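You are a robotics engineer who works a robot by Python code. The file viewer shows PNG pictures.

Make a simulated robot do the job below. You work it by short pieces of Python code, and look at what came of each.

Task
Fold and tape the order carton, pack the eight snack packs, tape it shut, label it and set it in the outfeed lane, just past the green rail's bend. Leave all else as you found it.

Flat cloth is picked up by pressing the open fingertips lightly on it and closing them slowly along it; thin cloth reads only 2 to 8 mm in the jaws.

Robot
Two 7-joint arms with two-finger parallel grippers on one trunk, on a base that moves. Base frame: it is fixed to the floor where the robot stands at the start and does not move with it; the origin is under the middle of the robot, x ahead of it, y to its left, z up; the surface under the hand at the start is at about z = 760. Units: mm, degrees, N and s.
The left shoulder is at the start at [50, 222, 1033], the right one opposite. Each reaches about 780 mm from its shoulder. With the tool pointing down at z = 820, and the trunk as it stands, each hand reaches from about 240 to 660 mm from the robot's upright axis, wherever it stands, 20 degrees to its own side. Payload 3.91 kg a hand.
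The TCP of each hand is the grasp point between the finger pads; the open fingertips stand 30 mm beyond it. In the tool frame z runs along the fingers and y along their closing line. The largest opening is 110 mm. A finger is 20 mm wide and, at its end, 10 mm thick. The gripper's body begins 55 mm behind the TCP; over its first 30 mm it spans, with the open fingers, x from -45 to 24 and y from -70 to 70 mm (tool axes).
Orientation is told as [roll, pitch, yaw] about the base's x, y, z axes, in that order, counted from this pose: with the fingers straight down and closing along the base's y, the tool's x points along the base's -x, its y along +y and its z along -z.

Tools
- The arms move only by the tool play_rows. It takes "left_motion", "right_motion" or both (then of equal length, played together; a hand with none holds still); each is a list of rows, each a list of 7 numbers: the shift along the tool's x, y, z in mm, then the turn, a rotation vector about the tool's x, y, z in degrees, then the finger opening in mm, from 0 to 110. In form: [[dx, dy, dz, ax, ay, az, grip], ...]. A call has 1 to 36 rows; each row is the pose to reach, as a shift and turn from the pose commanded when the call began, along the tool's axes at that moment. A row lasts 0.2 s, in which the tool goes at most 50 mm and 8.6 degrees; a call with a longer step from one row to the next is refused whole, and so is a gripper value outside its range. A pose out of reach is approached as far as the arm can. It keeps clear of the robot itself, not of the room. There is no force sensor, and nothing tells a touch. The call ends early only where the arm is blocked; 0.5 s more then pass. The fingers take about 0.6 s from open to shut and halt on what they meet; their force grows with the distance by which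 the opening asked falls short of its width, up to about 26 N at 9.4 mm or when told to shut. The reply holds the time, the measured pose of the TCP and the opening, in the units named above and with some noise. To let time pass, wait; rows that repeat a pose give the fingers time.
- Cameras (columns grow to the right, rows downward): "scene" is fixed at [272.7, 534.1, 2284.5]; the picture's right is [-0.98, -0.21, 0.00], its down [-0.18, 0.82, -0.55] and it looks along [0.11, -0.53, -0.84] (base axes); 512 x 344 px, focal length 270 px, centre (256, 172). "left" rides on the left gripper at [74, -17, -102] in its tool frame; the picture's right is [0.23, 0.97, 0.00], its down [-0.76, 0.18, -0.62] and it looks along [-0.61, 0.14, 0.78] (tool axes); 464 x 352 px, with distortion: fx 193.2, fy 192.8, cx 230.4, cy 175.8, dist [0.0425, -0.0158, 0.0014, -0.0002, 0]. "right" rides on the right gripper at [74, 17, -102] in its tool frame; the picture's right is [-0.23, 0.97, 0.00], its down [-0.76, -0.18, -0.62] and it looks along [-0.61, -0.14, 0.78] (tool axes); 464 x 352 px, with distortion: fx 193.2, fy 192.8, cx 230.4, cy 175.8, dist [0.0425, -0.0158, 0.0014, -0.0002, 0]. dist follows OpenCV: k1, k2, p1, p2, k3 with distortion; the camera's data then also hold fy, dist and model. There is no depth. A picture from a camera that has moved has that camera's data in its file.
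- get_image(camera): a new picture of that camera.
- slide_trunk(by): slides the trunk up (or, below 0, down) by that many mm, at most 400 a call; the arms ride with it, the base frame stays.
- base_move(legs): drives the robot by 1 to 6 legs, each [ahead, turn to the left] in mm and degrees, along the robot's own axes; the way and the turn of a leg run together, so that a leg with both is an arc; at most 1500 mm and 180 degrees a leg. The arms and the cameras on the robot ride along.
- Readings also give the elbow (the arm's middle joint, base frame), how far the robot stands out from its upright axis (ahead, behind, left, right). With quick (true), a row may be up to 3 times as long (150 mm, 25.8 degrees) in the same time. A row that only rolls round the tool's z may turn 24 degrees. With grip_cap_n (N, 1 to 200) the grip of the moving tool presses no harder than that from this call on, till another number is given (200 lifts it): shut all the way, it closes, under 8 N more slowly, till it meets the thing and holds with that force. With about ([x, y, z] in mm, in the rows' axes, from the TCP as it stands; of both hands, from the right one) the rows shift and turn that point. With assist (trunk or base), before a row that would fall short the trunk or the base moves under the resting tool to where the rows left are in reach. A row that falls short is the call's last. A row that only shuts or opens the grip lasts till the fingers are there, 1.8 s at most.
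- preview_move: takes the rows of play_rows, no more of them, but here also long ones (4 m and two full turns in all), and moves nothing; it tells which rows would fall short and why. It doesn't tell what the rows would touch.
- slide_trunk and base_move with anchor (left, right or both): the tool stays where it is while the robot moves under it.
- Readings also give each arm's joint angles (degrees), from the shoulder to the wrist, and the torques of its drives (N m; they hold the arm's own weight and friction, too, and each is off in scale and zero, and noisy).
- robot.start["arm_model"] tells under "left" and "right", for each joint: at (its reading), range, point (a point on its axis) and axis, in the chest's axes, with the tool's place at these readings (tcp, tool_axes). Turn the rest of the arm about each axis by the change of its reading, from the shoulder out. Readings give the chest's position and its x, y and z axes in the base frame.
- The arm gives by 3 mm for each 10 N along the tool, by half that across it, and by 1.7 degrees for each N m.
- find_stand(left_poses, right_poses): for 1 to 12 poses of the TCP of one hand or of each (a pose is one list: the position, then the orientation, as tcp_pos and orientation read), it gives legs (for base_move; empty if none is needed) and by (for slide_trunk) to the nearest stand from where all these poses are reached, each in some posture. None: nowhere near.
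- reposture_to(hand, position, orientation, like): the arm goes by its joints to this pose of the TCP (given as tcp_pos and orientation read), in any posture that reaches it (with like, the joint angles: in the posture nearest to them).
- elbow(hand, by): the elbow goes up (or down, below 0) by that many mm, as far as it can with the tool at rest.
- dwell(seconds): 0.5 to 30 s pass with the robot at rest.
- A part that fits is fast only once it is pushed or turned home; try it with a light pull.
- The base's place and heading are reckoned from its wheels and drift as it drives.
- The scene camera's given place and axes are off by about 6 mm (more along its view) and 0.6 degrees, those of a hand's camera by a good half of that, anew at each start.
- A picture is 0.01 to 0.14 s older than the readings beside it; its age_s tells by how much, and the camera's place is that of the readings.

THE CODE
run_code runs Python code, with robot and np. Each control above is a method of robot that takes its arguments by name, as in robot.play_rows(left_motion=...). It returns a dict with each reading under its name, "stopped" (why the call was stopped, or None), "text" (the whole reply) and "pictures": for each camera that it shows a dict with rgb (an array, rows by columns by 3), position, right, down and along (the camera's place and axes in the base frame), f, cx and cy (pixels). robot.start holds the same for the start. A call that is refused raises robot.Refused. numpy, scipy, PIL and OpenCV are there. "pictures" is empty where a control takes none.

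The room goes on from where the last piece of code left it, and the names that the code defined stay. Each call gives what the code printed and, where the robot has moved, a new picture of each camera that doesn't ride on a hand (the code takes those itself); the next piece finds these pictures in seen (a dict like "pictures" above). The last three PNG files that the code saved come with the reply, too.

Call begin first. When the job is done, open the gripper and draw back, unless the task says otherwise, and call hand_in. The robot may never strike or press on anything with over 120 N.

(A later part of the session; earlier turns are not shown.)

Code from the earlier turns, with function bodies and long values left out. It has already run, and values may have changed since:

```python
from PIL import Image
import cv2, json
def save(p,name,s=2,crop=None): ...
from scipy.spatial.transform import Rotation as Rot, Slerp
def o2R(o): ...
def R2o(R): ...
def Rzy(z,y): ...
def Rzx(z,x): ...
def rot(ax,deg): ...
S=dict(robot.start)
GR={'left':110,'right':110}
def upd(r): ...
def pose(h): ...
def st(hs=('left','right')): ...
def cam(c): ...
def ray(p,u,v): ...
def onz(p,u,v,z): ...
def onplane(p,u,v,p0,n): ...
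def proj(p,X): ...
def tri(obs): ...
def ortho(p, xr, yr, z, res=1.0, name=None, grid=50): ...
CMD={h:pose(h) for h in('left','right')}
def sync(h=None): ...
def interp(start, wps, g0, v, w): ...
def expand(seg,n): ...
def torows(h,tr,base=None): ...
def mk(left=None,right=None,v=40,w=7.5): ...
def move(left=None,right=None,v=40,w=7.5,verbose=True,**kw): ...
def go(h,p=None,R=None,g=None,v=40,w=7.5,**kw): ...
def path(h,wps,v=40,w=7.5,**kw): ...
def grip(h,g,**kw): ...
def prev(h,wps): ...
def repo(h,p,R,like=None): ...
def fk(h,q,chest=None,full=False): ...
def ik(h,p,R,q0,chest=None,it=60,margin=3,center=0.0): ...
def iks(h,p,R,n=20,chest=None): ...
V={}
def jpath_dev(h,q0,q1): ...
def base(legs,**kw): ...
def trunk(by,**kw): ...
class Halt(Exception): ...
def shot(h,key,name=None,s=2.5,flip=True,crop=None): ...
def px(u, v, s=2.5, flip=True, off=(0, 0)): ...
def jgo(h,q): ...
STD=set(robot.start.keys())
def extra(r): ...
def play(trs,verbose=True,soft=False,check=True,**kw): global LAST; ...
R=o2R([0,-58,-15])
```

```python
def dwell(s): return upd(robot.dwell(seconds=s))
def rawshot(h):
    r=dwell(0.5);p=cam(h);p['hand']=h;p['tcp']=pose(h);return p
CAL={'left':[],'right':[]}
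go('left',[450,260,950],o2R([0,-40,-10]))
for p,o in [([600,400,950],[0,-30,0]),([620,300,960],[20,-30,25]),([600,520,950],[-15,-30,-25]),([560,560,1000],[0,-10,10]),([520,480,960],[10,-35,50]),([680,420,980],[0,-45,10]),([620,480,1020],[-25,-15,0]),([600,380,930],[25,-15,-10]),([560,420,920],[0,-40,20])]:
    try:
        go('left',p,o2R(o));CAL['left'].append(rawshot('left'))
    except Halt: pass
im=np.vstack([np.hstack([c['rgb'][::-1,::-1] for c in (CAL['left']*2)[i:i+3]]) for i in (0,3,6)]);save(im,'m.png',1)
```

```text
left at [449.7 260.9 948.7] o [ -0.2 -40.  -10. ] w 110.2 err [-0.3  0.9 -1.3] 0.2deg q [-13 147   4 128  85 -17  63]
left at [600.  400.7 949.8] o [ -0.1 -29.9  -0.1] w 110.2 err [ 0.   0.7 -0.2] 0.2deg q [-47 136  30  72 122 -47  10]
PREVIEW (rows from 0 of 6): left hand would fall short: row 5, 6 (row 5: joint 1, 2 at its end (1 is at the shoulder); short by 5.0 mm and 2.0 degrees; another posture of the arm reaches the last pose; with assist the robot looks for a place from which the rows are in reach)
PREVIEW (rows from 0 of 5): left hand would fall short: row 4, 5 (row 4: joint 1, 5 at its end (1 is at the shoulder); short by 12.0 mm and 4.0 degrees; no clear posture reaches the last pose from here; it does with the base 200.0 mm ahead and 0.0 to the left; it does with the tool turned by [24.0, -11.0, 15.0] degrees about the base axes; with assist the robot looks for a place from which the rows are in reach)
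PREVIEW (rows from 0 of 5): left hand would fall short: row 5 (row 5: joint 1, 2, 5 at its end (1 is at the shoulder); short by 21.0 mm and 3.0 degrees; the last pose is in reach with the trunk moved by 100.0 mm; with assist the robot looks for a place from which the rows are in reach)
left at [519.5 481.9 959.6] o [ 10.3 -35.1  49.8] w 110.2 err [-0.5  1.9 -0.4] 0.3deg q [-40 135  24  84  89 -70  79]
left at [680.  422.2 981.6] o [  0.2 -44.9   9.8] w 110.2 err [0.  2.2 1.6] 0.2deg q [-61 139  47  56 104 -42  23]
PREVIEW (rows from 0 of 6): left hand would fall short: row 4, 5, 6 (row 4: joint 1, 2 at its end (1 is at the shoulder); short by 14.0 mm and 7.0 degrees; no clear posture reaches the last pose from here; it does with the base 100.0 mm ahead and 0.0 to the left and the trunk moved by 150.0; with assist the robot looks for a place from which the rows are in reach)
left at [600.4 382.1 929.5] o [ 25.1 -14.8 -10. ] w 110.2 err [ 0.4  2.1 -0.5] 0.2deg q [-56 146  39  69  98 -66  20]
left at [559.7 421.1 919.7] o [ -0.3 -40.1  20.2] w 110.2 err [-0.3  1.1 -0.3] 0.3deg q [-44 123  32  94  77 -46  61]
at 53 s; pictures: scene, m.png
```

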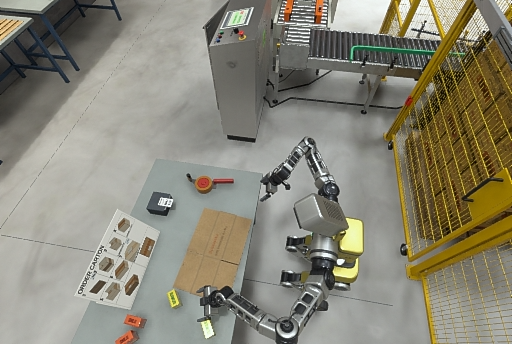

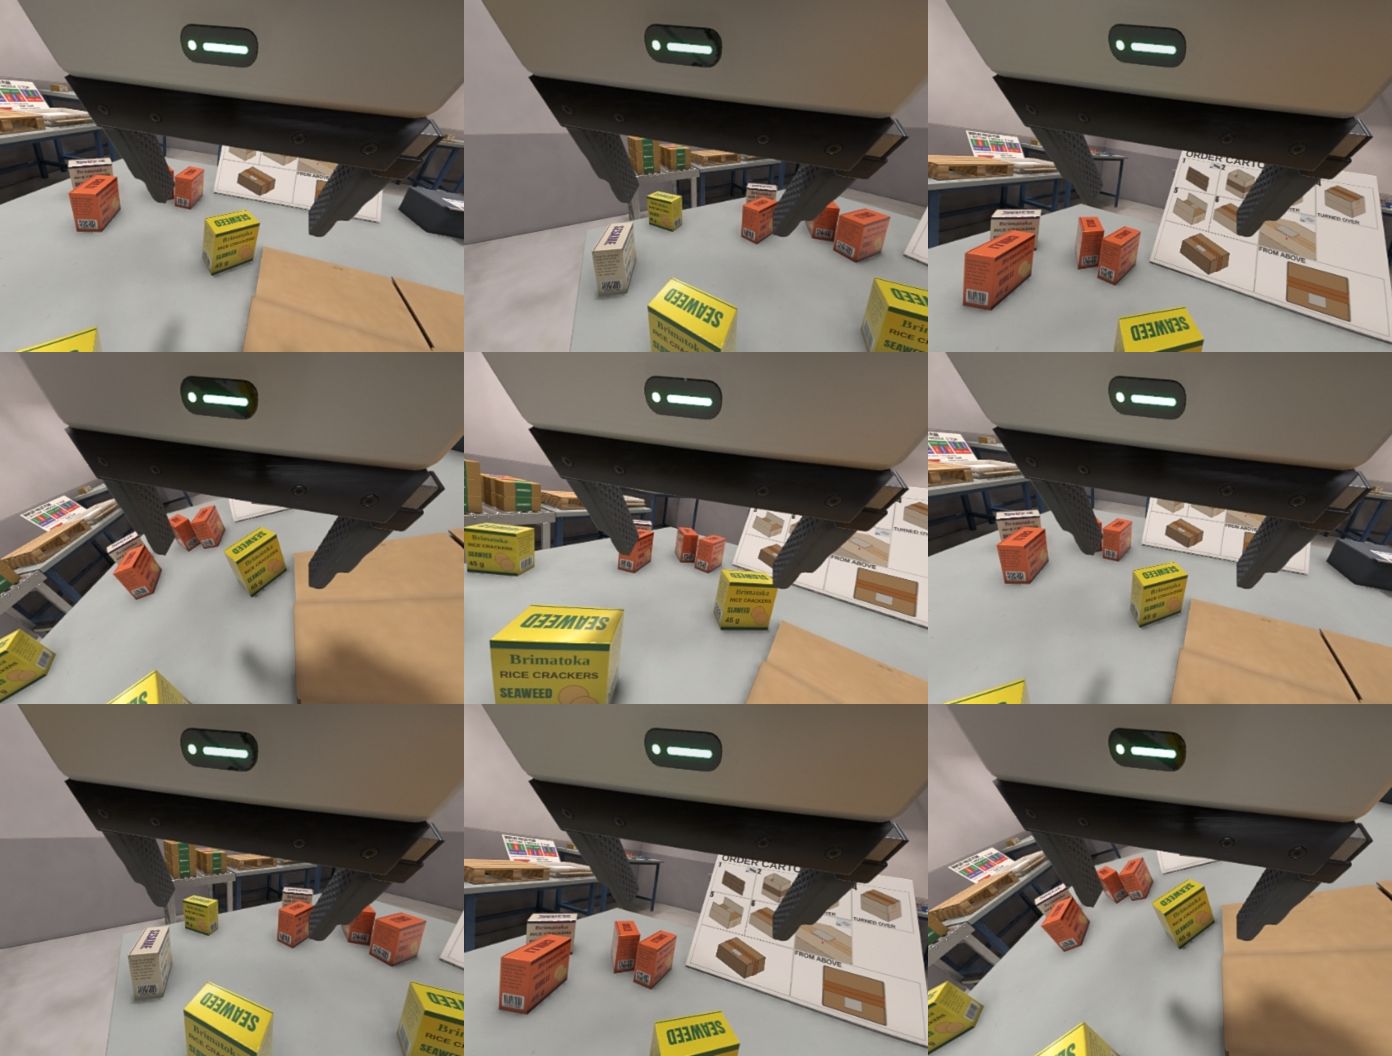

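```python
go('left',[450,420,1060],o2R([0,-40,0]))
q=np.array(S['left_joint angles']);qa=q.copy();qa[1]=90
print(fk('left',qa)[0]);jgo('left',qa)
q=np.array(S['left_joint angles']);qb=q.copy();qb[0]+=100;qb[2]-=100;qb[1]=85
print(fk('left',qb)[0]);jgo('left',qb)
for p,o in [([620,300,960],[20,-30,25]),([600,520,950],[-15,-30,-25]),([560,560,1000],[0,-10,10]),([620,480,1020],[-25,-15,0]),([640,460,940],[0,-30,20])]:
    try:
        go('left',p,o2R(o));CAL['left'].append(rawshot('left'))
    except Halt: pass
```

```text
left at [ 450.   422.3 1059.7] o [ -0.3 -40.2   0.2] w 110.2 err [ 0.   2.3 -0.3] 0.3deg q [-10 101  36 106  93 -74  23]
[ 443.   436.2 1020.6]
left [442.4, 436.1, 1020.3] [-13.8, -39.0, 10.7] w 110.2 q [-8.7, 89.8, 34.9, 106.0, 92.8, -74.3, 23.0]
[ 460.5  401.4 1022.1]
left [461.4, 402.5, 1022.7] [-13.6, -38.8, 5.2] w 110.2 q [-66.7, 95.9, 94.1, 104.1, 95.2, -75.1, 22.5]
PREVIEW (rows from 0 of 7): left hand would fall short: row 7 (row 7: joint 1, 2 at its end (1 is at the shoulder); short by 21.0 mm and 5.0 degrees; another posture of the arm reaches the last pose; with assist the robot looks for a place from which the rows are in reach)
PREVIEW (rows from 0 of 5): left hand would fall short: row 5 (row 5: joint 1 at its end (1 is at the shoulder); short by 34.0 mm and 6.0 degrees; no clear posture reaches the last pose from here; it does with the base 100.0 mm ahead and 0.0 to the left and the trunk moved by 150.0; it does with the tool turned by [23.0, -11.0, 15.0] degrees about the base axes; with assist the robot looks for a place from which the rows are in reach)
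PREVIEW (rows from 0 of 5): left hand would fall short: row 5 (row 5: joint 1 at its end (1 is at the shoulder); short by 15.0 mm and 3.0 degrees; the last pose is in reach with the trunk moved by 100.0 mm; with assist the robot looks for a place from which the rows are in reach)
PREVIEW (rows from 0 of 5): left hand would fall short: row 4, 5 (row 4: joint 1 at its end (1 is at the shoulder); short by 6.0 mm and 1.0 degrees; no clear posture reaches the last pose from here; it does with the base 100.0 mm ahead and 0.0 to the left and the trunk moved by 150.0; with assist the robot looks for a place from which the rows are in reach)
left at [640.4 460.  940.9] o [ -0.1 -30.4  20.1] w 110.2 err [0.4 0.  0.9] 0.4deg q [-66 137  56  50 102 -61  24]
at 61 s; pictures: scene
```

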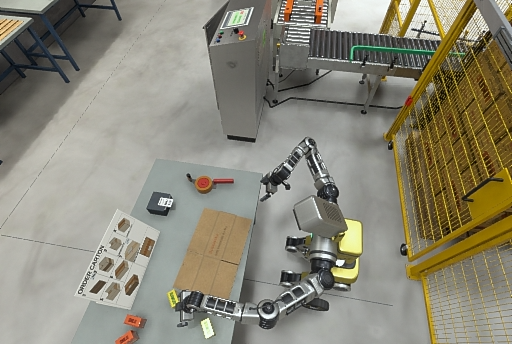

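```python
go('left',[450,420,1060],o2R([0,-40,0]))
q0=np.array(S['left_joint angles'])
for qb in ([80,65,-55,105,80,-85,25],[60,60,-30,105,75,-85,25],[90,70,-60,100,85,-80,25]):
    print(qb,fk('left',qb)[0],R2o(fk('left',qb)[1]),jpath_dev('left',q0,qb))
qb=[80,65,-55,105,80,-70,25]
jgo('left',qb)
```

```text
left at [ 447.8  420.1 1058.5] o [  0.1 -40.5   0.1] w 110.2 err [-2.2  0.1 -1.5] 0.5deg q [-25  99  56 106  91 -79  24]
[80, 65, -55, 105, 80, -85, 25] [502.9 307.  973.3] [ -2.7 -33.4 -11.2] (np.float64(80.0691772857444), np.float64(12.531268765712639))
[60, 60, -30, 105, 75, -85, 25] [514.2 306.2 975.4] [-13.1 -39.3  -3.2] (np.float64(83.40965061063297), np.float64(12.635977532579432))
[90, 70, -60, 100, 85, -80, 25] [ 510.6  348.7 1027.2] [ -9.1 -40.   -1.4] (np.float64(61.74655790484622), np.float64(25.223914943972886))
left [531.9, 280.1, 1005.9] [-10.8, -46.9, -9.1] w 110.2 q [84.1, 65.8, -60.0, 104.5, 81.7, -68.2, 25.0]
at 67 s; pictures: scene
```

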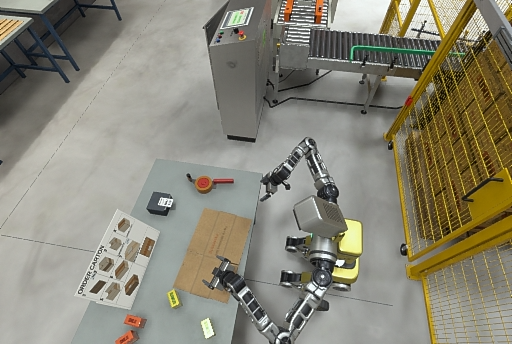

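```python
for p,o in [([620,300,960],[20,-30,25]),([580,520,950],[-10,-35,-15]),([540,540,1000],[0,-15,10]),([580,450,1000],[-25,-20,0])]:
    try:
        go('left',p,o2R(o),verbose=False);CAL['left'].append(rawshot('left'))
    except Halt: pass
go('left',[380,520,1020],o2R([0,-30,20]))
for p,o in [([560,0,980],[0,-40,20]),([620,120,960],[0,-40,45]),([600,180,940],[20,-35,40]),([640,100,1000],[-15,-45,25]),([680,0,960],[15,-45,10]),([560,200,920],[0,-35,65]),([540,150,980],[25,-15,20]),([640,60,900],[0,-50,35]),([620,-100,930],[-20,-35,0]),([620,-200,950],[0,-25,10]),([640,-150,900],[20,-35,-20])]:
    try:
        go('right',p,o2R(o),verbose=False);CAL['right'].append(rawshot('right'))
    except Halt: pass
st()
im=np.vstack([np.hstack([c['rgb'][::-1,::-1] for c in (CAL['right']*2)[i:i+3]]) for i in (0,3,6)]);save(im,'m.png',1)
```

```text
left at [ 379.1  521.  1019.5] o [  0.1 -30.3  20.2] w 110.2 err [-0.9  1.  -0.5] 0.4deg q [ 83  94 -51 104  83 -94  28]
PREVIEW (rows from 0 of 3): right hand would fall short: row 3 (row 3: joint 2 at its end (1 is at the shoulder); short by 9.0 mm and 2.0 degrees; no clear posture reaches the last pose from here; it does with the base 100.0 mm ahead and 0.0 to the left; it does with the tool turned by [23.0, -18.0, -8.0] degrees about the base axes; with assist the robot looks for a place from which the rows are in reach)
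left [379.1, 521.1, 1019.3] [0.2, -30.2, 19.9] w 110.2 q [84.6, 93.7, -52.1, 103.4, 82.9, -95.2, 27.3]
right [640.3, -149.8, 900.7] [19.9, -35.0, -19.8] w 110.0 q [91.8, 33.1, -87.3, 79.0, 67.4, -61.3, 64.5]
at 100 s; pictures: scene, m.png
```

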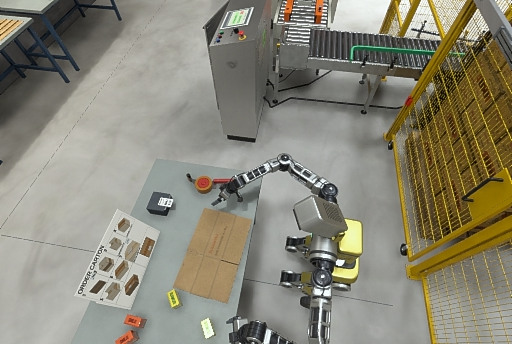

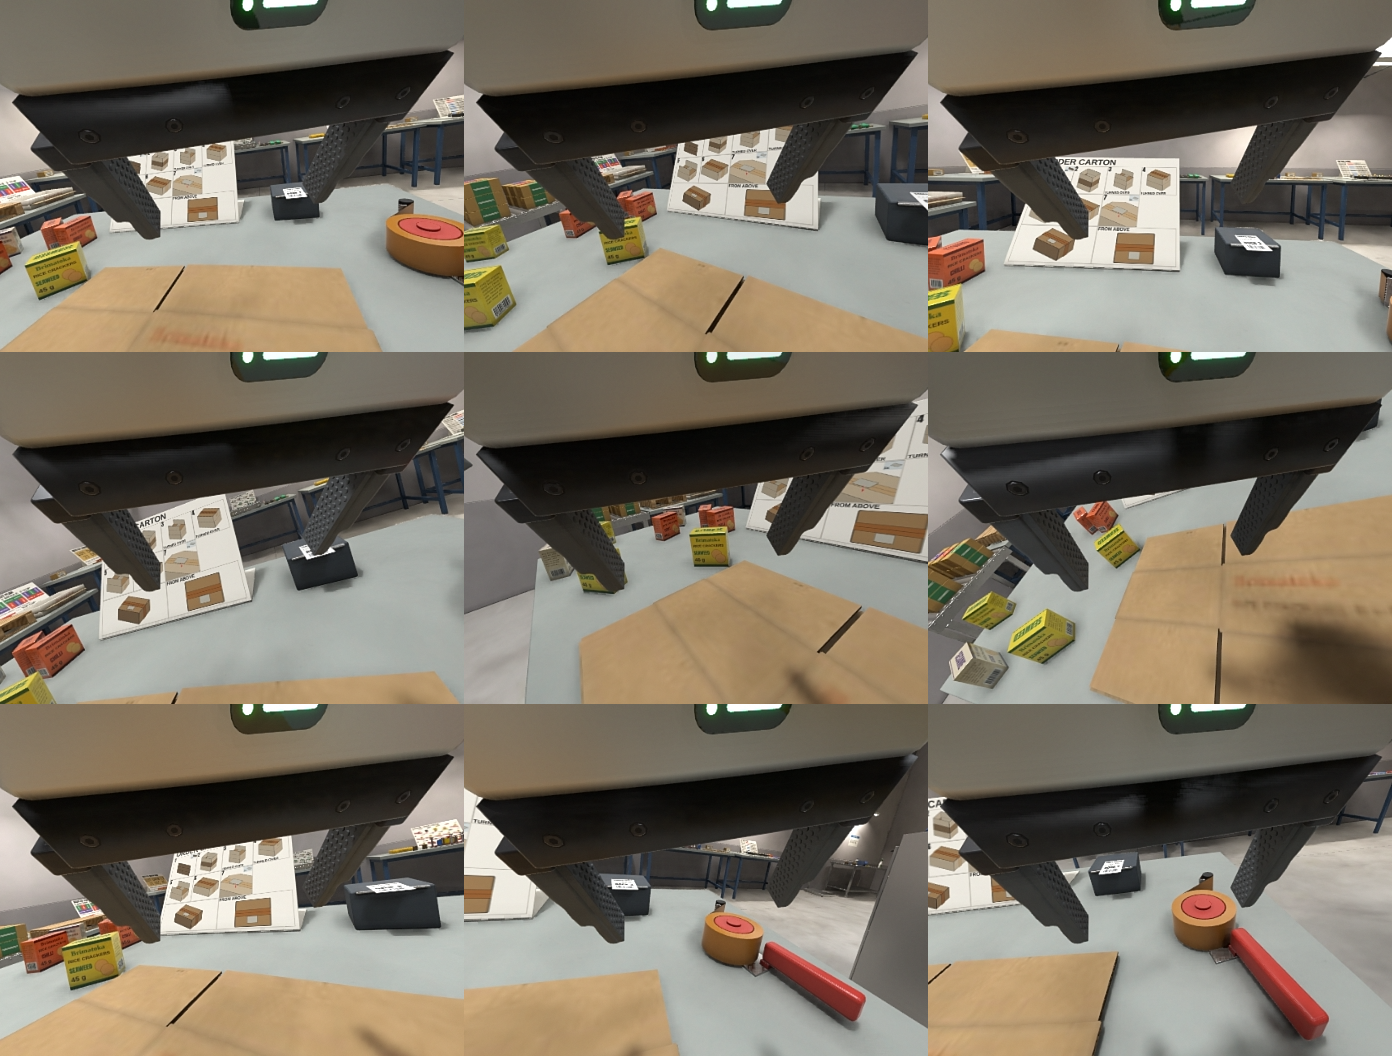

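```python
from scipy.optimize import least_squares
ALL=CAL['left']+CAL['right']
MASK={}
for h in CAL:
    A=np.array([c['rgb'] for c in CAL[h]]).astype(float)
    m=np.full((352,464),255,'uint8')
    if h=='left':
        polys=[[(0,0),(464,0),(464,145),(425,180),(385,185),(325,240),(305,240),(305,205),(330,170),(165,142),(180,185),(168,207),(150,205),(92,130),(0,0)]]
    else:
        polys=[[(0,0),(464,0),(464,50),(410,125),(325,206),(300,206),(300,180),(322,132),(135,162),(165,210),(163,243),(138,243),(50,175),(25,150),(0,80)]]
    for p in polys: cv2.fillPoly(m,[np.array(p,'int32')],0)
    MASK[h]=cv2.erode(m,np.ones((7,7),'uint8'))[::-1,::-1].copy()
sift=cv2.SIFT_create(contrastThreshold=0.02)
def camR(p): 
    M=np.c_[p['right'],p['down'],p['along']];U,_,Vt=np.linalg.svd(M);return U@Vt
for p in ALL:
    g=cv2.resize(cv2.cvtColor(p['rgb'].astype('uint8'),cv2.COLOR_RGB2GRAY),None,fx=2,fy=2,interpolation=cv2.INTER_CUBIC)
    k,d=sift.detectAndCompute(g,cv2.resize(MASK[p['hand']],None,fx=2,fy=2,interpolation=cv2.INTER_NEAREST))
    uv=(np.array([x.pt for x in k])-0.25+0.5)/2-0.5
    K=np.array([[p['f'],0,p['cx']],[0,p['fy'],p['cy']],[0,0,1.]])
    n=cv2.undistortPointsIter(uv[:,None,:],K,np.array(p['dist']),None,None,(3,50,1e-9))[:,0]
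    p['n']=np.c_[n,np.ones(len(n))];p['des']=d
bf=cv2.BFMatcher();PAIRS=[]
def epi(Ra,ta,Rb,tb,na,nb):
    a=na@Ra.T;b=nb@Rb.T;a/=np.linalg.norm(a,axis=1)[:,None];b/=np.linalg.norm(b,axis=1)[:,None]
    t=tb-ta;t=t/np.linalg.norm(t);ca=np.cross(t,a);cb=np.cross(t,b)
    return (ca*b).sum(1)/np.sqrt((ca**2).sum(1)+(cb**2).sum(1))*193
for i in range(len(ALL)):
    for j in range(i):
        a,b=ALL[i],ALL[j]
        ms=[m for m,n in bf.knnMatch(a['des'],b['des'],k=2) if m.distance<0.7*n.distance]
        if len(ms)<5: continue
        na=a['n'][[m.queryIdx for m in ms]];nb=b['n'][[m.trainIdx for m in ms]]
        e=epi(camR(a),a['position'],camR(b),b['position'],na,nb);ok=abs(e)<4
        if ok.sum()>=5: PAIRS.append((i,j,na[ok],nb[ok]))
print(len(PAIRS),sum(len(p[2]) for p in PAIRS))
def poses(x):
    out=[]
    for i,p in enumerate(ALL):
        o=x[:6] if p['hand']=='left' else x[6:12];R=camR(p);e=x[12+6*i:18+6*i]
        out.append((R@Rot.from_rotvec(np.radians(o[3:]+e[3:])).as_matrix(),p['position']+R@(o[:3]+e[:3])))
    return out
def res(x):
    ps=poses(x)
    r=np.concatenate([epi(*ps[i],*ps[j],na,nb) for i,j,na,nb in PAIRS])/0.35
    r=np.sign(r)*np.sqrt(np.log1p(r*r))*0.7
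    pri=np.r_[x[:12]/np.array([3,3,3,.4,.4,.4]*2),x[12:]/np.array([.4,.4,.4,.08,.08,.08]*len(ALL))]
    return np.r_[r,pri]
x0=np.zeros(12+6*len(ALL));sol=least_squares(res,x0,max_nfev=40)
cov=np.linalg.inv(sol.jac.T@sol.jac)
print(np.round(sol.x[:12],2).tolist(),np.round(np.sqrt(np.diag(cov))[:12],2).tolist())
for x in (x0,sol.x):
    ps=poses(x);print(np.median(abs(np.concatenate([epi(*ps[i],*ps[j],na,nb) for i,j,na,nb in PAIRS]))))
```

```text
152 4702
[2.65, 1.26, -4.0, -0.48, 0.26, -0.17, 5.0, -0.23, 6.76, -0.42, 0.16, 0.07] [0.44, 0.62, 0.49, 0.06, 0.07, 0.05, 0.49, 0.71, 0.5, 0.06, 0.07, 0.05]
0.4905288495132275
0.13495986461329418
at 100 s; pictures: none, as the robot has not moved
```

```python
CORR={'left':sol.x[:6].copy(),'right':sol.x[6:12].copy()}
def fix(p,h):
    if p.get('fixed') or h not in CORR: return p
    R=camR(p);o=CORR[h];p['position']=np.array(p['position'])+R@o[:3];R=R@Rot.from_rotvec(np.radians(o[3:])).as_matrix()
    p['right'],p['down'],p['along']=R[:,0],R[:,1],R[:,2];p['fixed']=True;return p
def cam(c): return fix(robot.get_image(camera=c)['pictures'][c],c)
for p in ALL: fix(p,p['hand'])
for k,h in dict(a0='left',a1='left',a2='left',b0='left',b1='left',c0='left',c2='left',c1='right',g0='right',g1='right',g2='right',g3='right').items(): fix(V[k],h)
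def T3(*obs,s=3): 
    X,e=tri([(V[k],*px(u,v,s)) for k,u,v in obs]);print(X,e);return X
print('slot near end (top), B side');T3(('c0',1055,722),('c1',262,627),('c2',690,693))
print('slot bottom layer');T3(('c1',222,935),('c2',1092,922))
print('pack corner');T3(('c0',553,478),('c2',192,588))
print('B near left corner top/bottom layer',onz(V['c0'],*px(406,815,3),768),onz(V['c0'],*px(398,835,3),761))
for u,v in [(710,780),(710,795),(743,797),(743,808),(737,850),(1092,928),(1040,852)]:
    print((u,v),onplane(V['c2'],*px(u,v,3),[452,170,0],[1,-0.035,0]))
print('table edge',[onz(V['c2'],*px(u,v,3),760) for u,v in[(10,925),(700,985),(1380,1043)]])
im=np.hstack([ortho(CAL['right'][5],(400,800),(-150,450),772,0.8)[:,:500],ortho(CAL['right'][0],(400,800),(-150,450),772,0.8)]);save(im,'o.png',1)
```

```text
slot near end (top), B side
[553.7 177.7 773.5] [0.4, 0.5, 0.7]
slot bottom layer
[448.7 104.4 762. ] [0.2, 0.2]
pack corner
[692.  435.7 758. ] [0.8, 0.8]
B near left corner top/bottom layer [465.  375.2 768. ] [462.6 377.4 761. ]
(710, 780) [452.6 185.8 775.3]
(710, 795) [452.5 185.2 772.5]
(743, 797) [452.3 178.6 773.2]
(743, 808) [452.3 178.2 771.2]
(737, 850) [452.3 177.9 763.3]
(1092, 928) [449.7 103.1 760.3]
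(1040, 852) [450.1 116.1 773. ]
table edge [array([414.1, 269.5, 760. ]), array([417.8, 189.6, 760. ]), array([423.6,  71.9, 760. ])]
at 100 s; pictures: o.png
```

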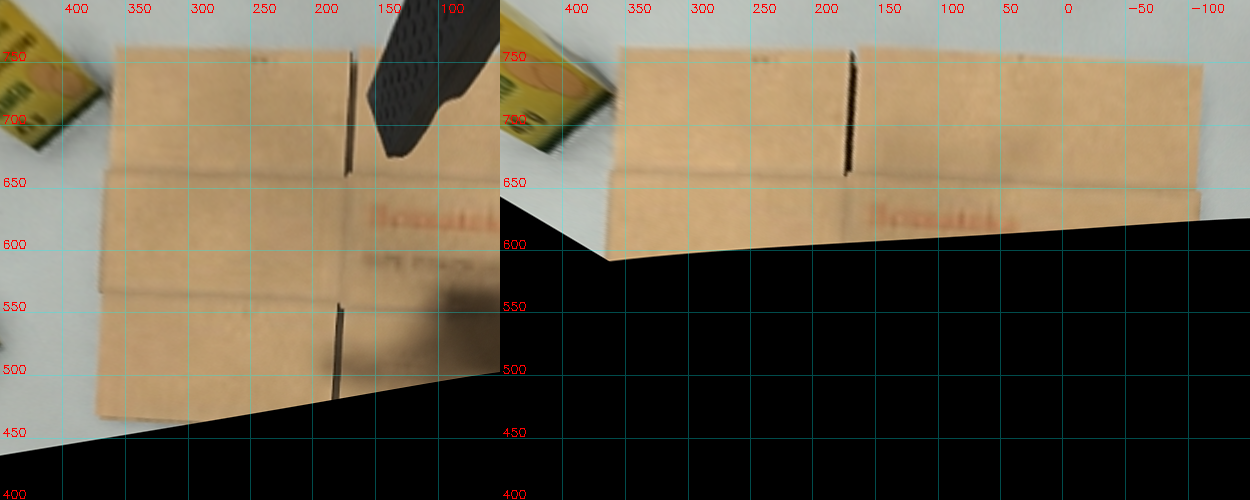

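```python
go('right',[480,-200,960],o2R([0,-40,10]))
base([[-90,0]])
def Rh(pitch,yaw,up=1):
    # fingers forward, pitched down by pitch; closing line upright
    z=rot([0,0,1],yaw)@np.array([np.cos(np.radians(pitch)),0,-np.sin(np.radians(pitch))]);return Rzy(z,[0,0,up])
def tcp_for(R,pt,off): return np.array(pt,float)-R@np.array(off,float)
RL=Rh(30,-2.3,1)
pL=tcp_for(RL,[435,140,771],[0,-20,30]);print(pL)
for o in iks('left',pL,RL,14)[:5]: print(o)
RR=Rh(10,10,-1)
for o in iks('right',[420,80,780],RR,14)[:5]: print(o)
prev('left',[([380,200,900],RL,None),(pL,RL,None)])
```

```text
right at [ 480.3 -200.2  961.7] o [  0.4 -39.9   9.9] w 110.0 err [ 0.3 -0.2  1.7] 0.4deg q [102  59 -86 121  71 -74  55]
base [-91.0, 0.5, -0.3] None [-90.3, 1.6, 1021.4]
[419.  140.6 803.3]
(np.float64(24.071392554654963), array([ 21.9,  25. , -35.6, 119.9,  -3.9, -74.5, -47.8]), array([ 78.5, 338.3, 772.6]))
(np.float64(24.058527319478813), array([ 63.3,  45.1, -85.4, 119.9,   6.9, -73.4,  -6.1]), array([162.2, 419.7, 921.9]))
(np.float64(22.235773651469877), array([  9.5,  -0.8, -15.1, 119.9, -10.9, -70.6, -78.2]), array([ 28.9, 214.1, 731.2]))
(np.float64(28.317870275682033), array([ 40.7,   5.3, -76.3,  91.2, -36. , -68.3, -10.5]), array([ 156.8, -229.9,  798.5]))
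(np.float64(21.37711750898083), array([  81.4,   -1.6, -122.3,   91.2,   -3.2,  -83.3,   30.9]), array([ 251. , -196.6,  966.6]))
(np.float64(12.366772530841354), array([ 13.3, -10.6, -44.4,  91.2, 127.7,  45.1, 141.6]), array([  39.8, -152.6,  742.6]))
(np.float64(4.005214846546593), array([  6.1, -19. , -35.2,  91.2, -55.2, -36. , -48.6]), array([   5.1, -113.3,  747.1]))
every row is in reach
at 104 s; pictures: scene
```

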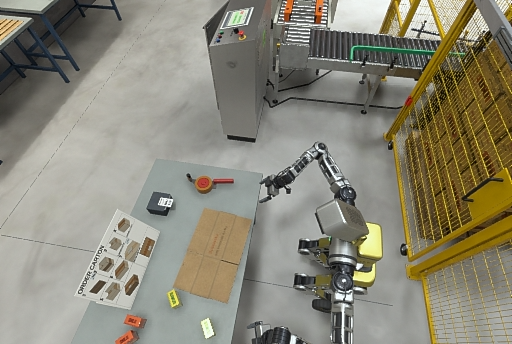

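```python
path('left',[([380,200,900],RL,40),(pL+[0,0,20],RL,40),(pL,RL,40)])
go('right',[440,-10,880],o2R([0,-50,55]))
go('right',[440,15,810],o2R([0,-55,62]))
shot('left','d0',s=3);shot('right','d1',s=3)
```

```text
left at [418.8 140.7 802.7] o [ 60.2   0.2 -92.2] w 40.2 err [-0.2  0.1 -0.6] 0.3deg q [ 62  45 -84 120   6 -74  -7]
right at [438.2 -11.1 880.4] o [ -0.1 -49.8  54.8] w 110.0 err [-1.8 -1.1  0.4] 0.3deg q [ 86  36 -89 100  76 -41  14]
right at [439.   13.3 809.7] o [  0.1 -55.   62.1] w 110.0 err [-1.  -1.7 -0.3] 0.2deg q [ 77  32 -92  93  80 -27  -2]
at 111 s; pictures: scene, d0.png, d1.png
```

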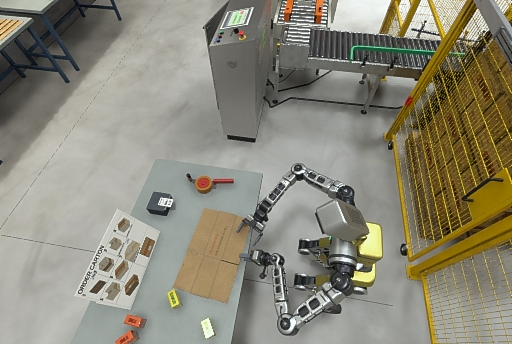

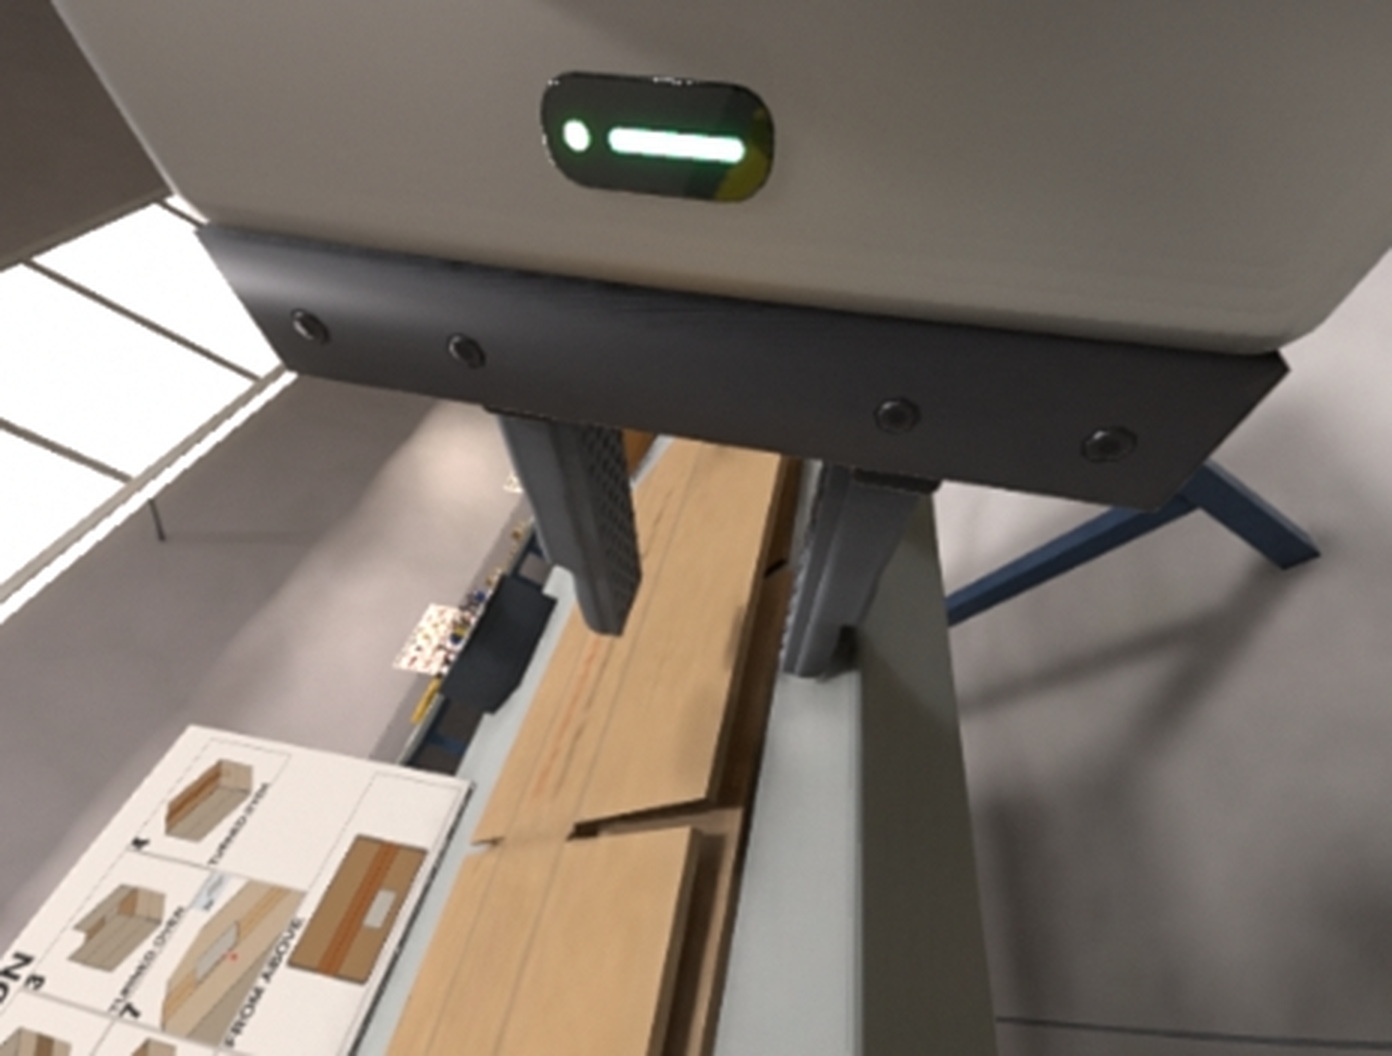

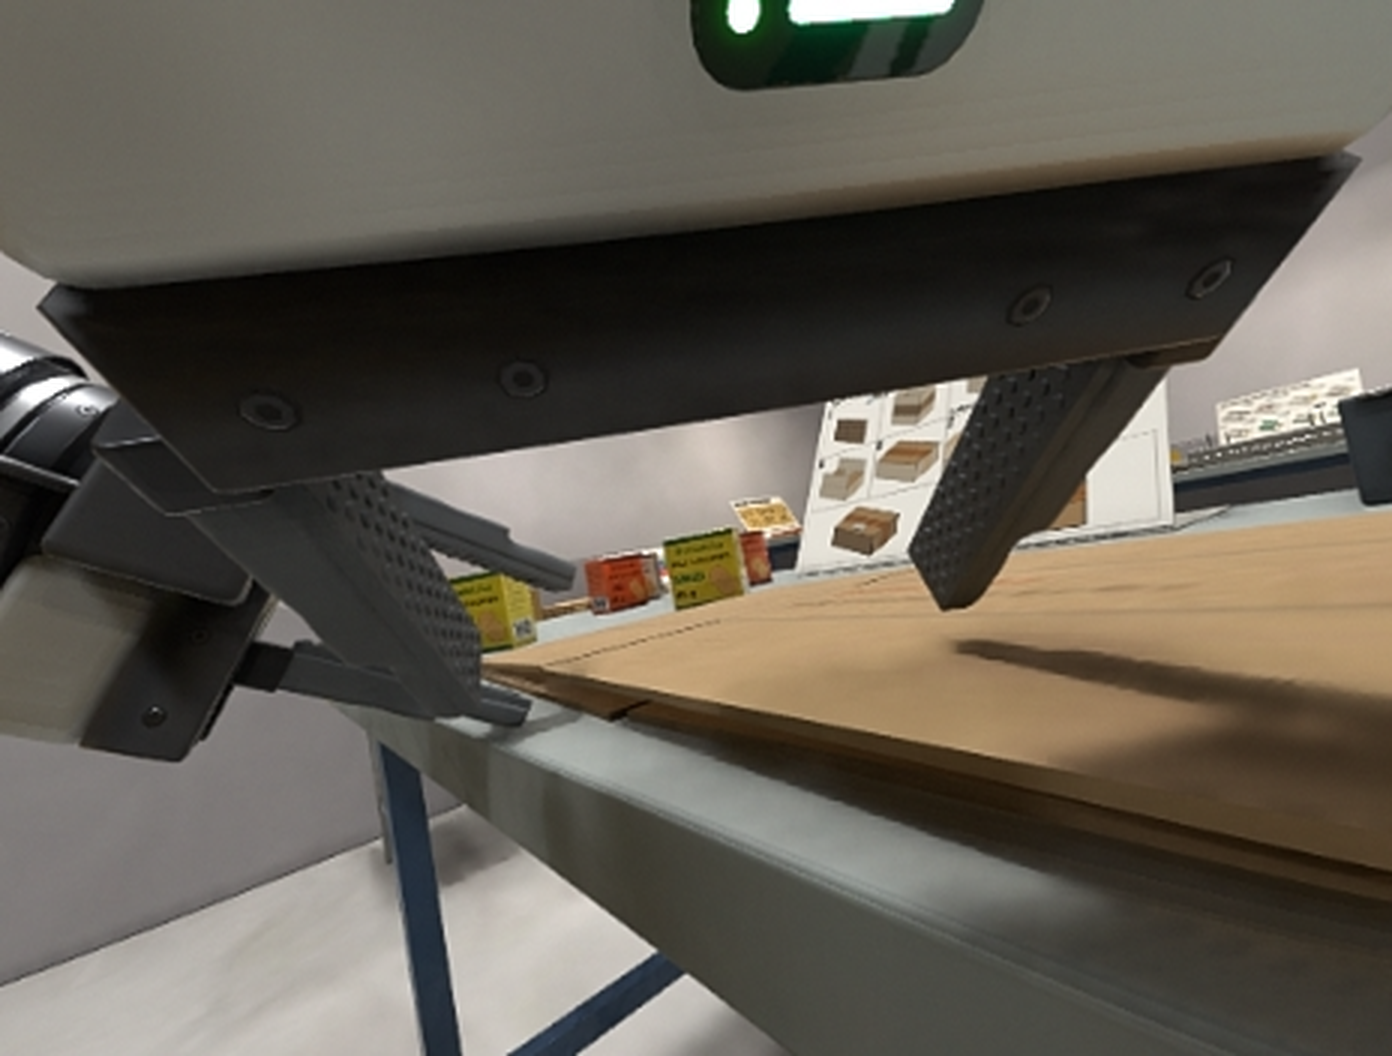

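```python
def draw(key,lines,name=None,s=3,crop=None,flip=None,pts=()):
    p=V[key] if isinstance(key,str) else key;a=p['rgb'].astype('uint8');flip=('dist' in p) if flip is None else flip
    H,W=a.shape[:2]
    if flip: a=a[::-1,::-1]
    x0,y0,x1,y1=crop or (0,0,W,H)
    im=np.array(Image.fromarray(np.ascontiguousarray(a[y0:y1,x0:x1])).resize((int((x1-x0)*s),int((y1-y0)*s)),Image.LANCZOS))
    def tr(X):
        uv=proj(p,X);ok=uv[:,0]>-5e3
        if flip: uv=np.c_[W-1-uv[:,0],H-1-uv[:,1]]
        return (uv-[x0,y0]+0.5)*s-0.5,ok&(abs(uv).max(1)<1500)
    for L in lines:
        col=(0,255,255)
        if isinstance(L,tuple): L,col=L
        L=np.array(L,float)
        for a_,b_ in zip(L[:-1],L[1:]):
            uv,ok=tr(a_+(b_-a_)*np.linspace(0,1,12)[:,None])
            for k in range(11):
                if ok[k] and ok[k+1]: cv2.line(im,tuple(np.round(uv[k]).astype(int)),tuple(np.round(uv[k+1]).astype(int)),col,1,cv2.LINE_AA)
    for X in pts:
        uv,ok=tr(np.array([X]))
        if ok[0]: cv2.circle(im,tuple(np.round(uv[0]).astype(int)),3,(255,0,255),1,cv2.LINE_AA)
    if name: Image.fromarray(im).save(name)
    return im
def fingerlines(h,pR=None,w=None):
    p,R=pR or pose(h);w=S[h+'_width'] if w is None else w;out=[]
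    for sg in(1,-1):
        a,b=sg*w/2,sg*(w/2+10)
        out.append(([p+R@np.array(q) for q in [(10,a,-55),(10,a,30),(-10,a,30),(-10,b,30),(10,b,30),(10,a,30)]],(255,0,0)))
    return out
print('A flap corner top');X=T3(('d0',708,800),('c2',743,797))
print('B flap corner top');X=T3(('d0',692,827),('c2',710,780))
print('bottom slot');X=T3(('d0',765,577),('d1',612,718),('c2',1092,925))
print('bottom slot');X=T3(('d0',765,577),('d1',612,718))
draw('d0',fingerlines('left'),'d0.png',6,(160,150,330,300));draw('d1',fingerlines('left'),'d1.png',6,(100,150,270,280));
```

```text
A flap corner top
[460.9 175.5 770.4] [0.7, 0.7]
B flap corner top
[462.9 182.5 772.2] [1.0, 1.0]
bottom slot
[450.4 105.5 763.4] [6.8, 4.0, 3.0]
bottom slot
[451.5 106.7 764.3] [5.3, 5.3]
at 111 s; pictures: d0.png, d1.png
```

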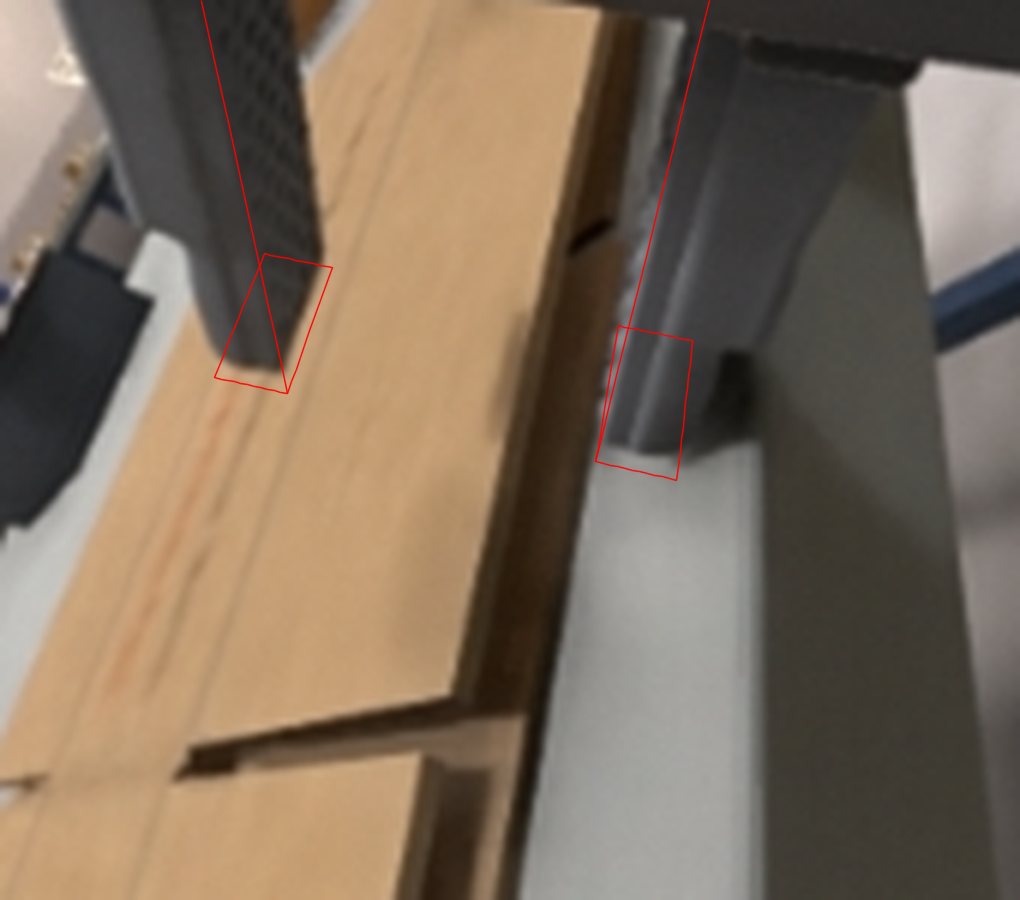

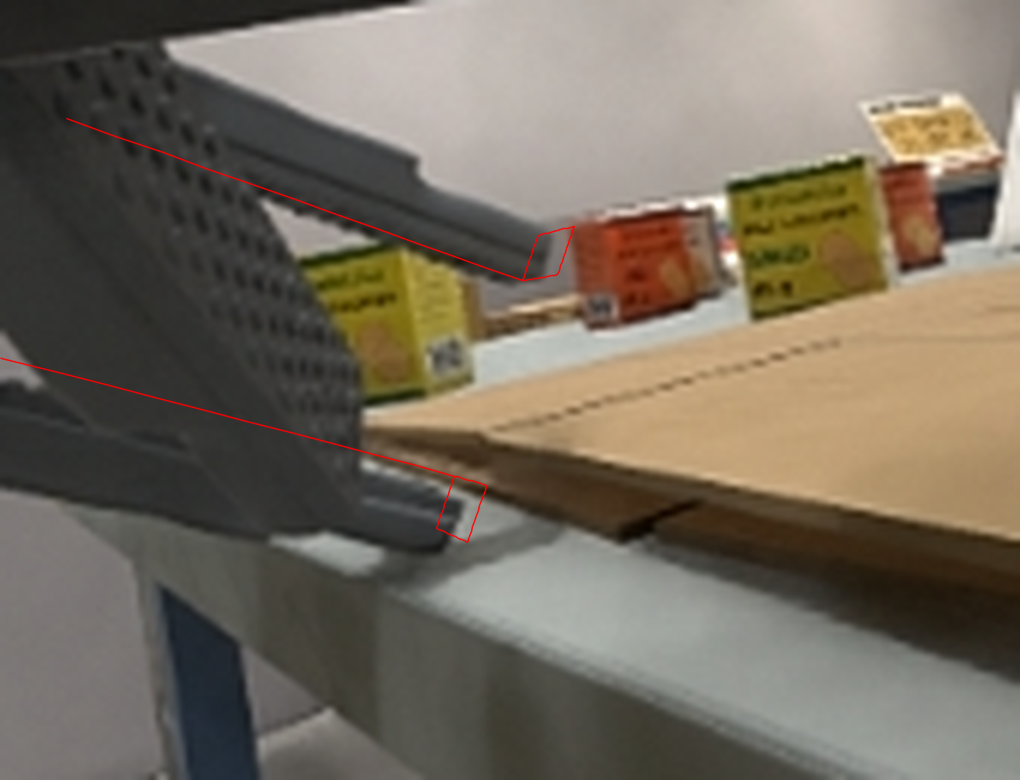

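```python
go('left',tcp_for(RL,[452,140,772.5],[0,-20,30]),v=8)
shot('left','d0',s=3);shot('right','d1',s=3)
draw('d0',[],'d0.png',6,(160,150,330,300));draw('d1',[],'d1.png',6,(110,160,280,280));
```

```text
left at [435.3 140.5 804.3] o [ 60.1   0.2 -92.3] w 40.0 err [-0.7 -0.1 -0.5] 0.2deg q [ 62  44 -83 116   8 -71  -8]
at 113 s; pictures: scene, d0.png, d1.png
```

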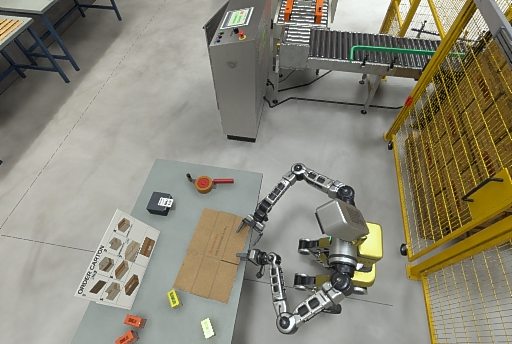

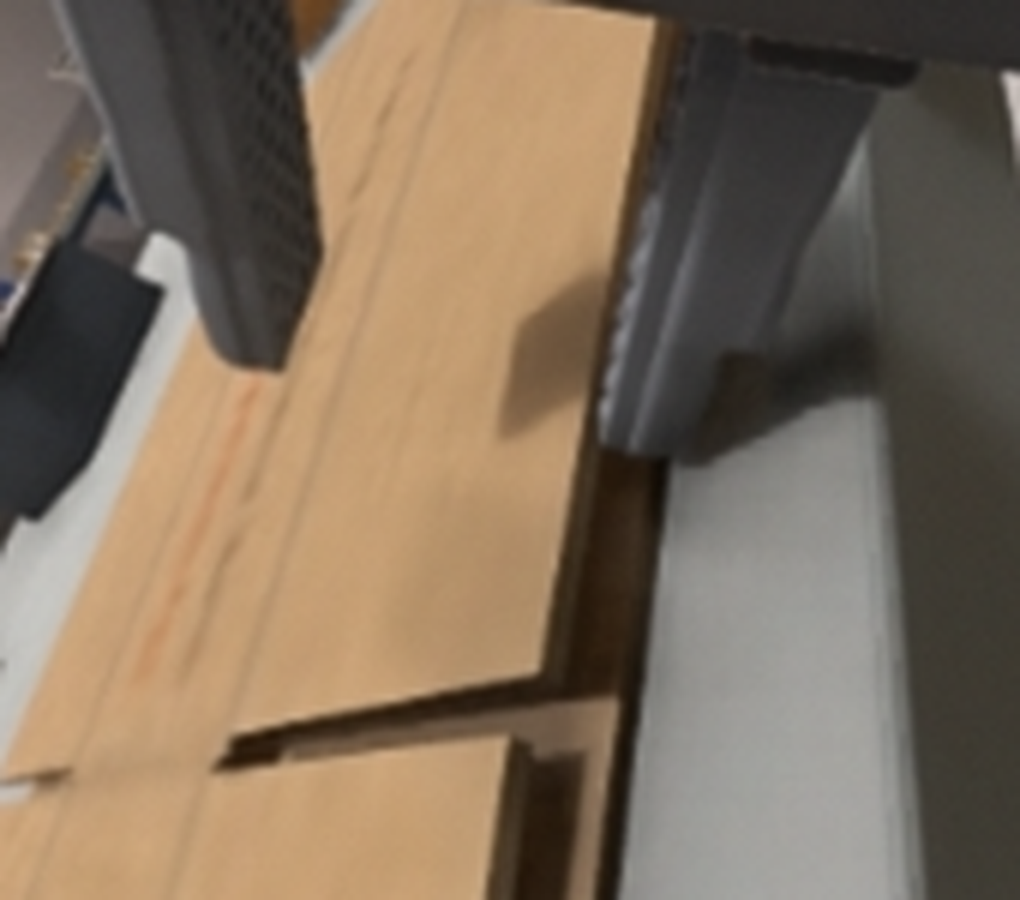

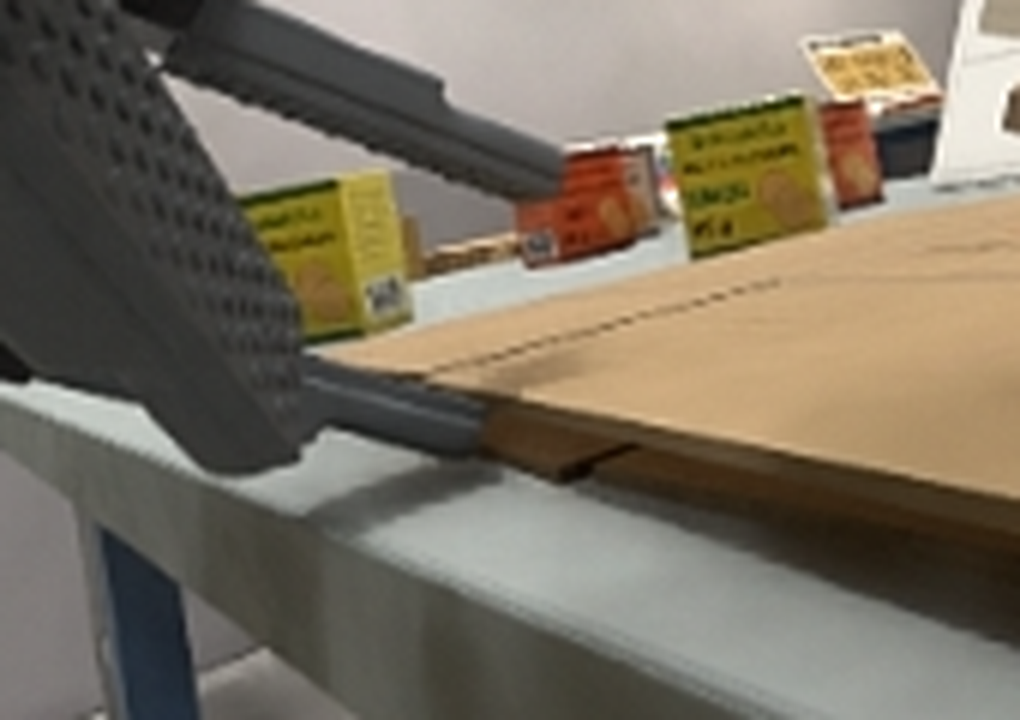

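```python
RL2=Rh(22,-2.3,1)
path('left',[(tcp_for(RL,[461,140,772],[0,-20,30]),None,None),(tcp_for(RL2,[464,140,777],[0,-20,30]),RL2,None)],v=4,w=3)
shot('left','d0',s=3);shot('right','d1',s=3)
draw('d0',[],'d0.png',5,(160,150,330,300));draw('d1',[],'d1.png',5,(110,160,280,280));
```

```text
left at [443.3 141.2 807. ] o [ 67.9   0.1 -92.3] w 40.1 err [-0.4  0.4  0.2] 0.1deg q [ 59  44 -84 115  -4 -69  -4]
at 114 s; pictures: scene, d0.png, d1.png
```

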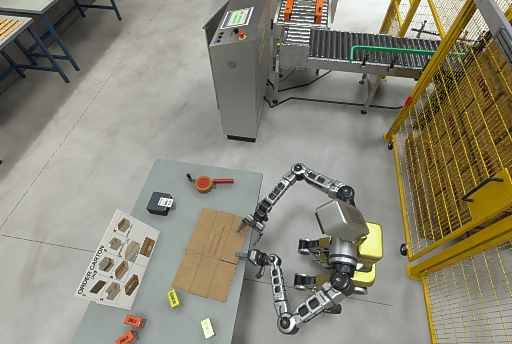

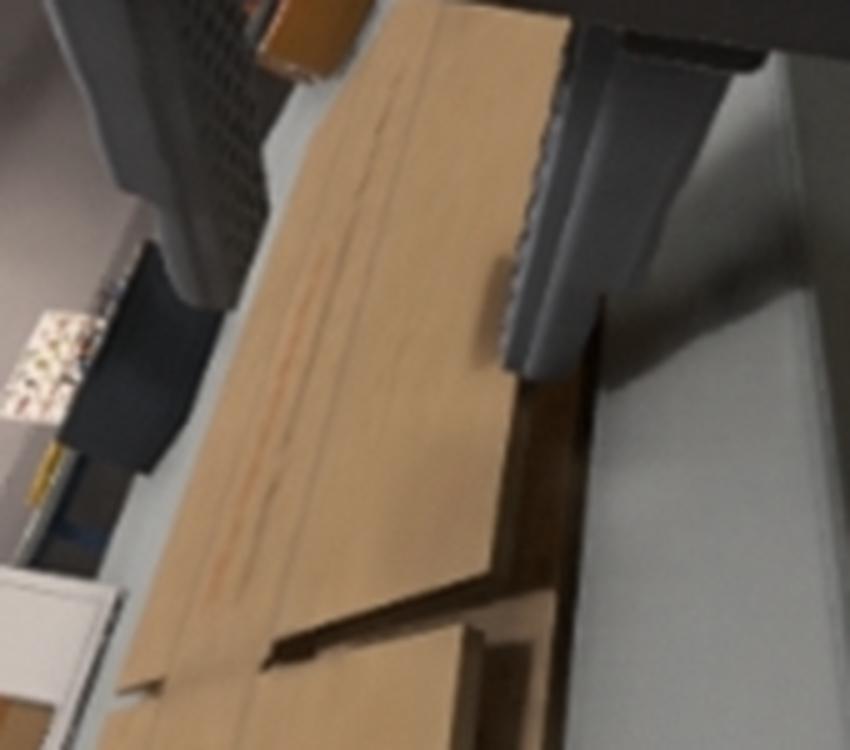

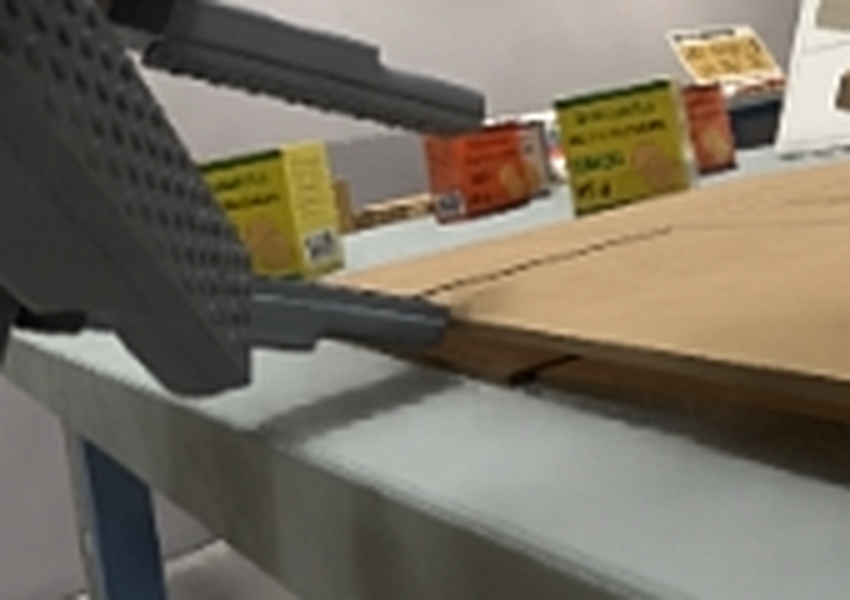

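```python
RL=Rh(38,-2.3,1)
path('left',[(tcp_for(RL2,[452,140,776],[0,-20,30]),None,None),(tcp_for(RL,[452,140,773],[0,-20,30]),RL,None),(tcp_for(RL,[455,140,769.5],[0,-20,30]),RL,None)],v=8,w=5)
go('left',tcp_for(RL,[469,140,769.5],[0,-20,30]),v=4)
shot('left','d0',s=3);shot('right','d1',s=3)
draw('d0',fingerlines('left'),'d0.png',5,(160,150,330,300));draw('d1',fingerlines('left'),'d1.png',5,(110,160,280,280));
```

```text
left at [442.2 139.4 804.3] o [ 52.1   0.  -92.3] w 40.1 err [-1.5 -1.1  0.6] 0.1deg q [ 65  42 -80 113  20 -72 -15]
left at [456.8 140.8 803.7] o [ 52.1   0.  -92.3] w 40.2 err [-0.9  0.3 -0. ] 0.1deg q [ 66  41 -80 110  21 -70 -16]
at 117 s; pictures: scene, d0.png, d1.png
```

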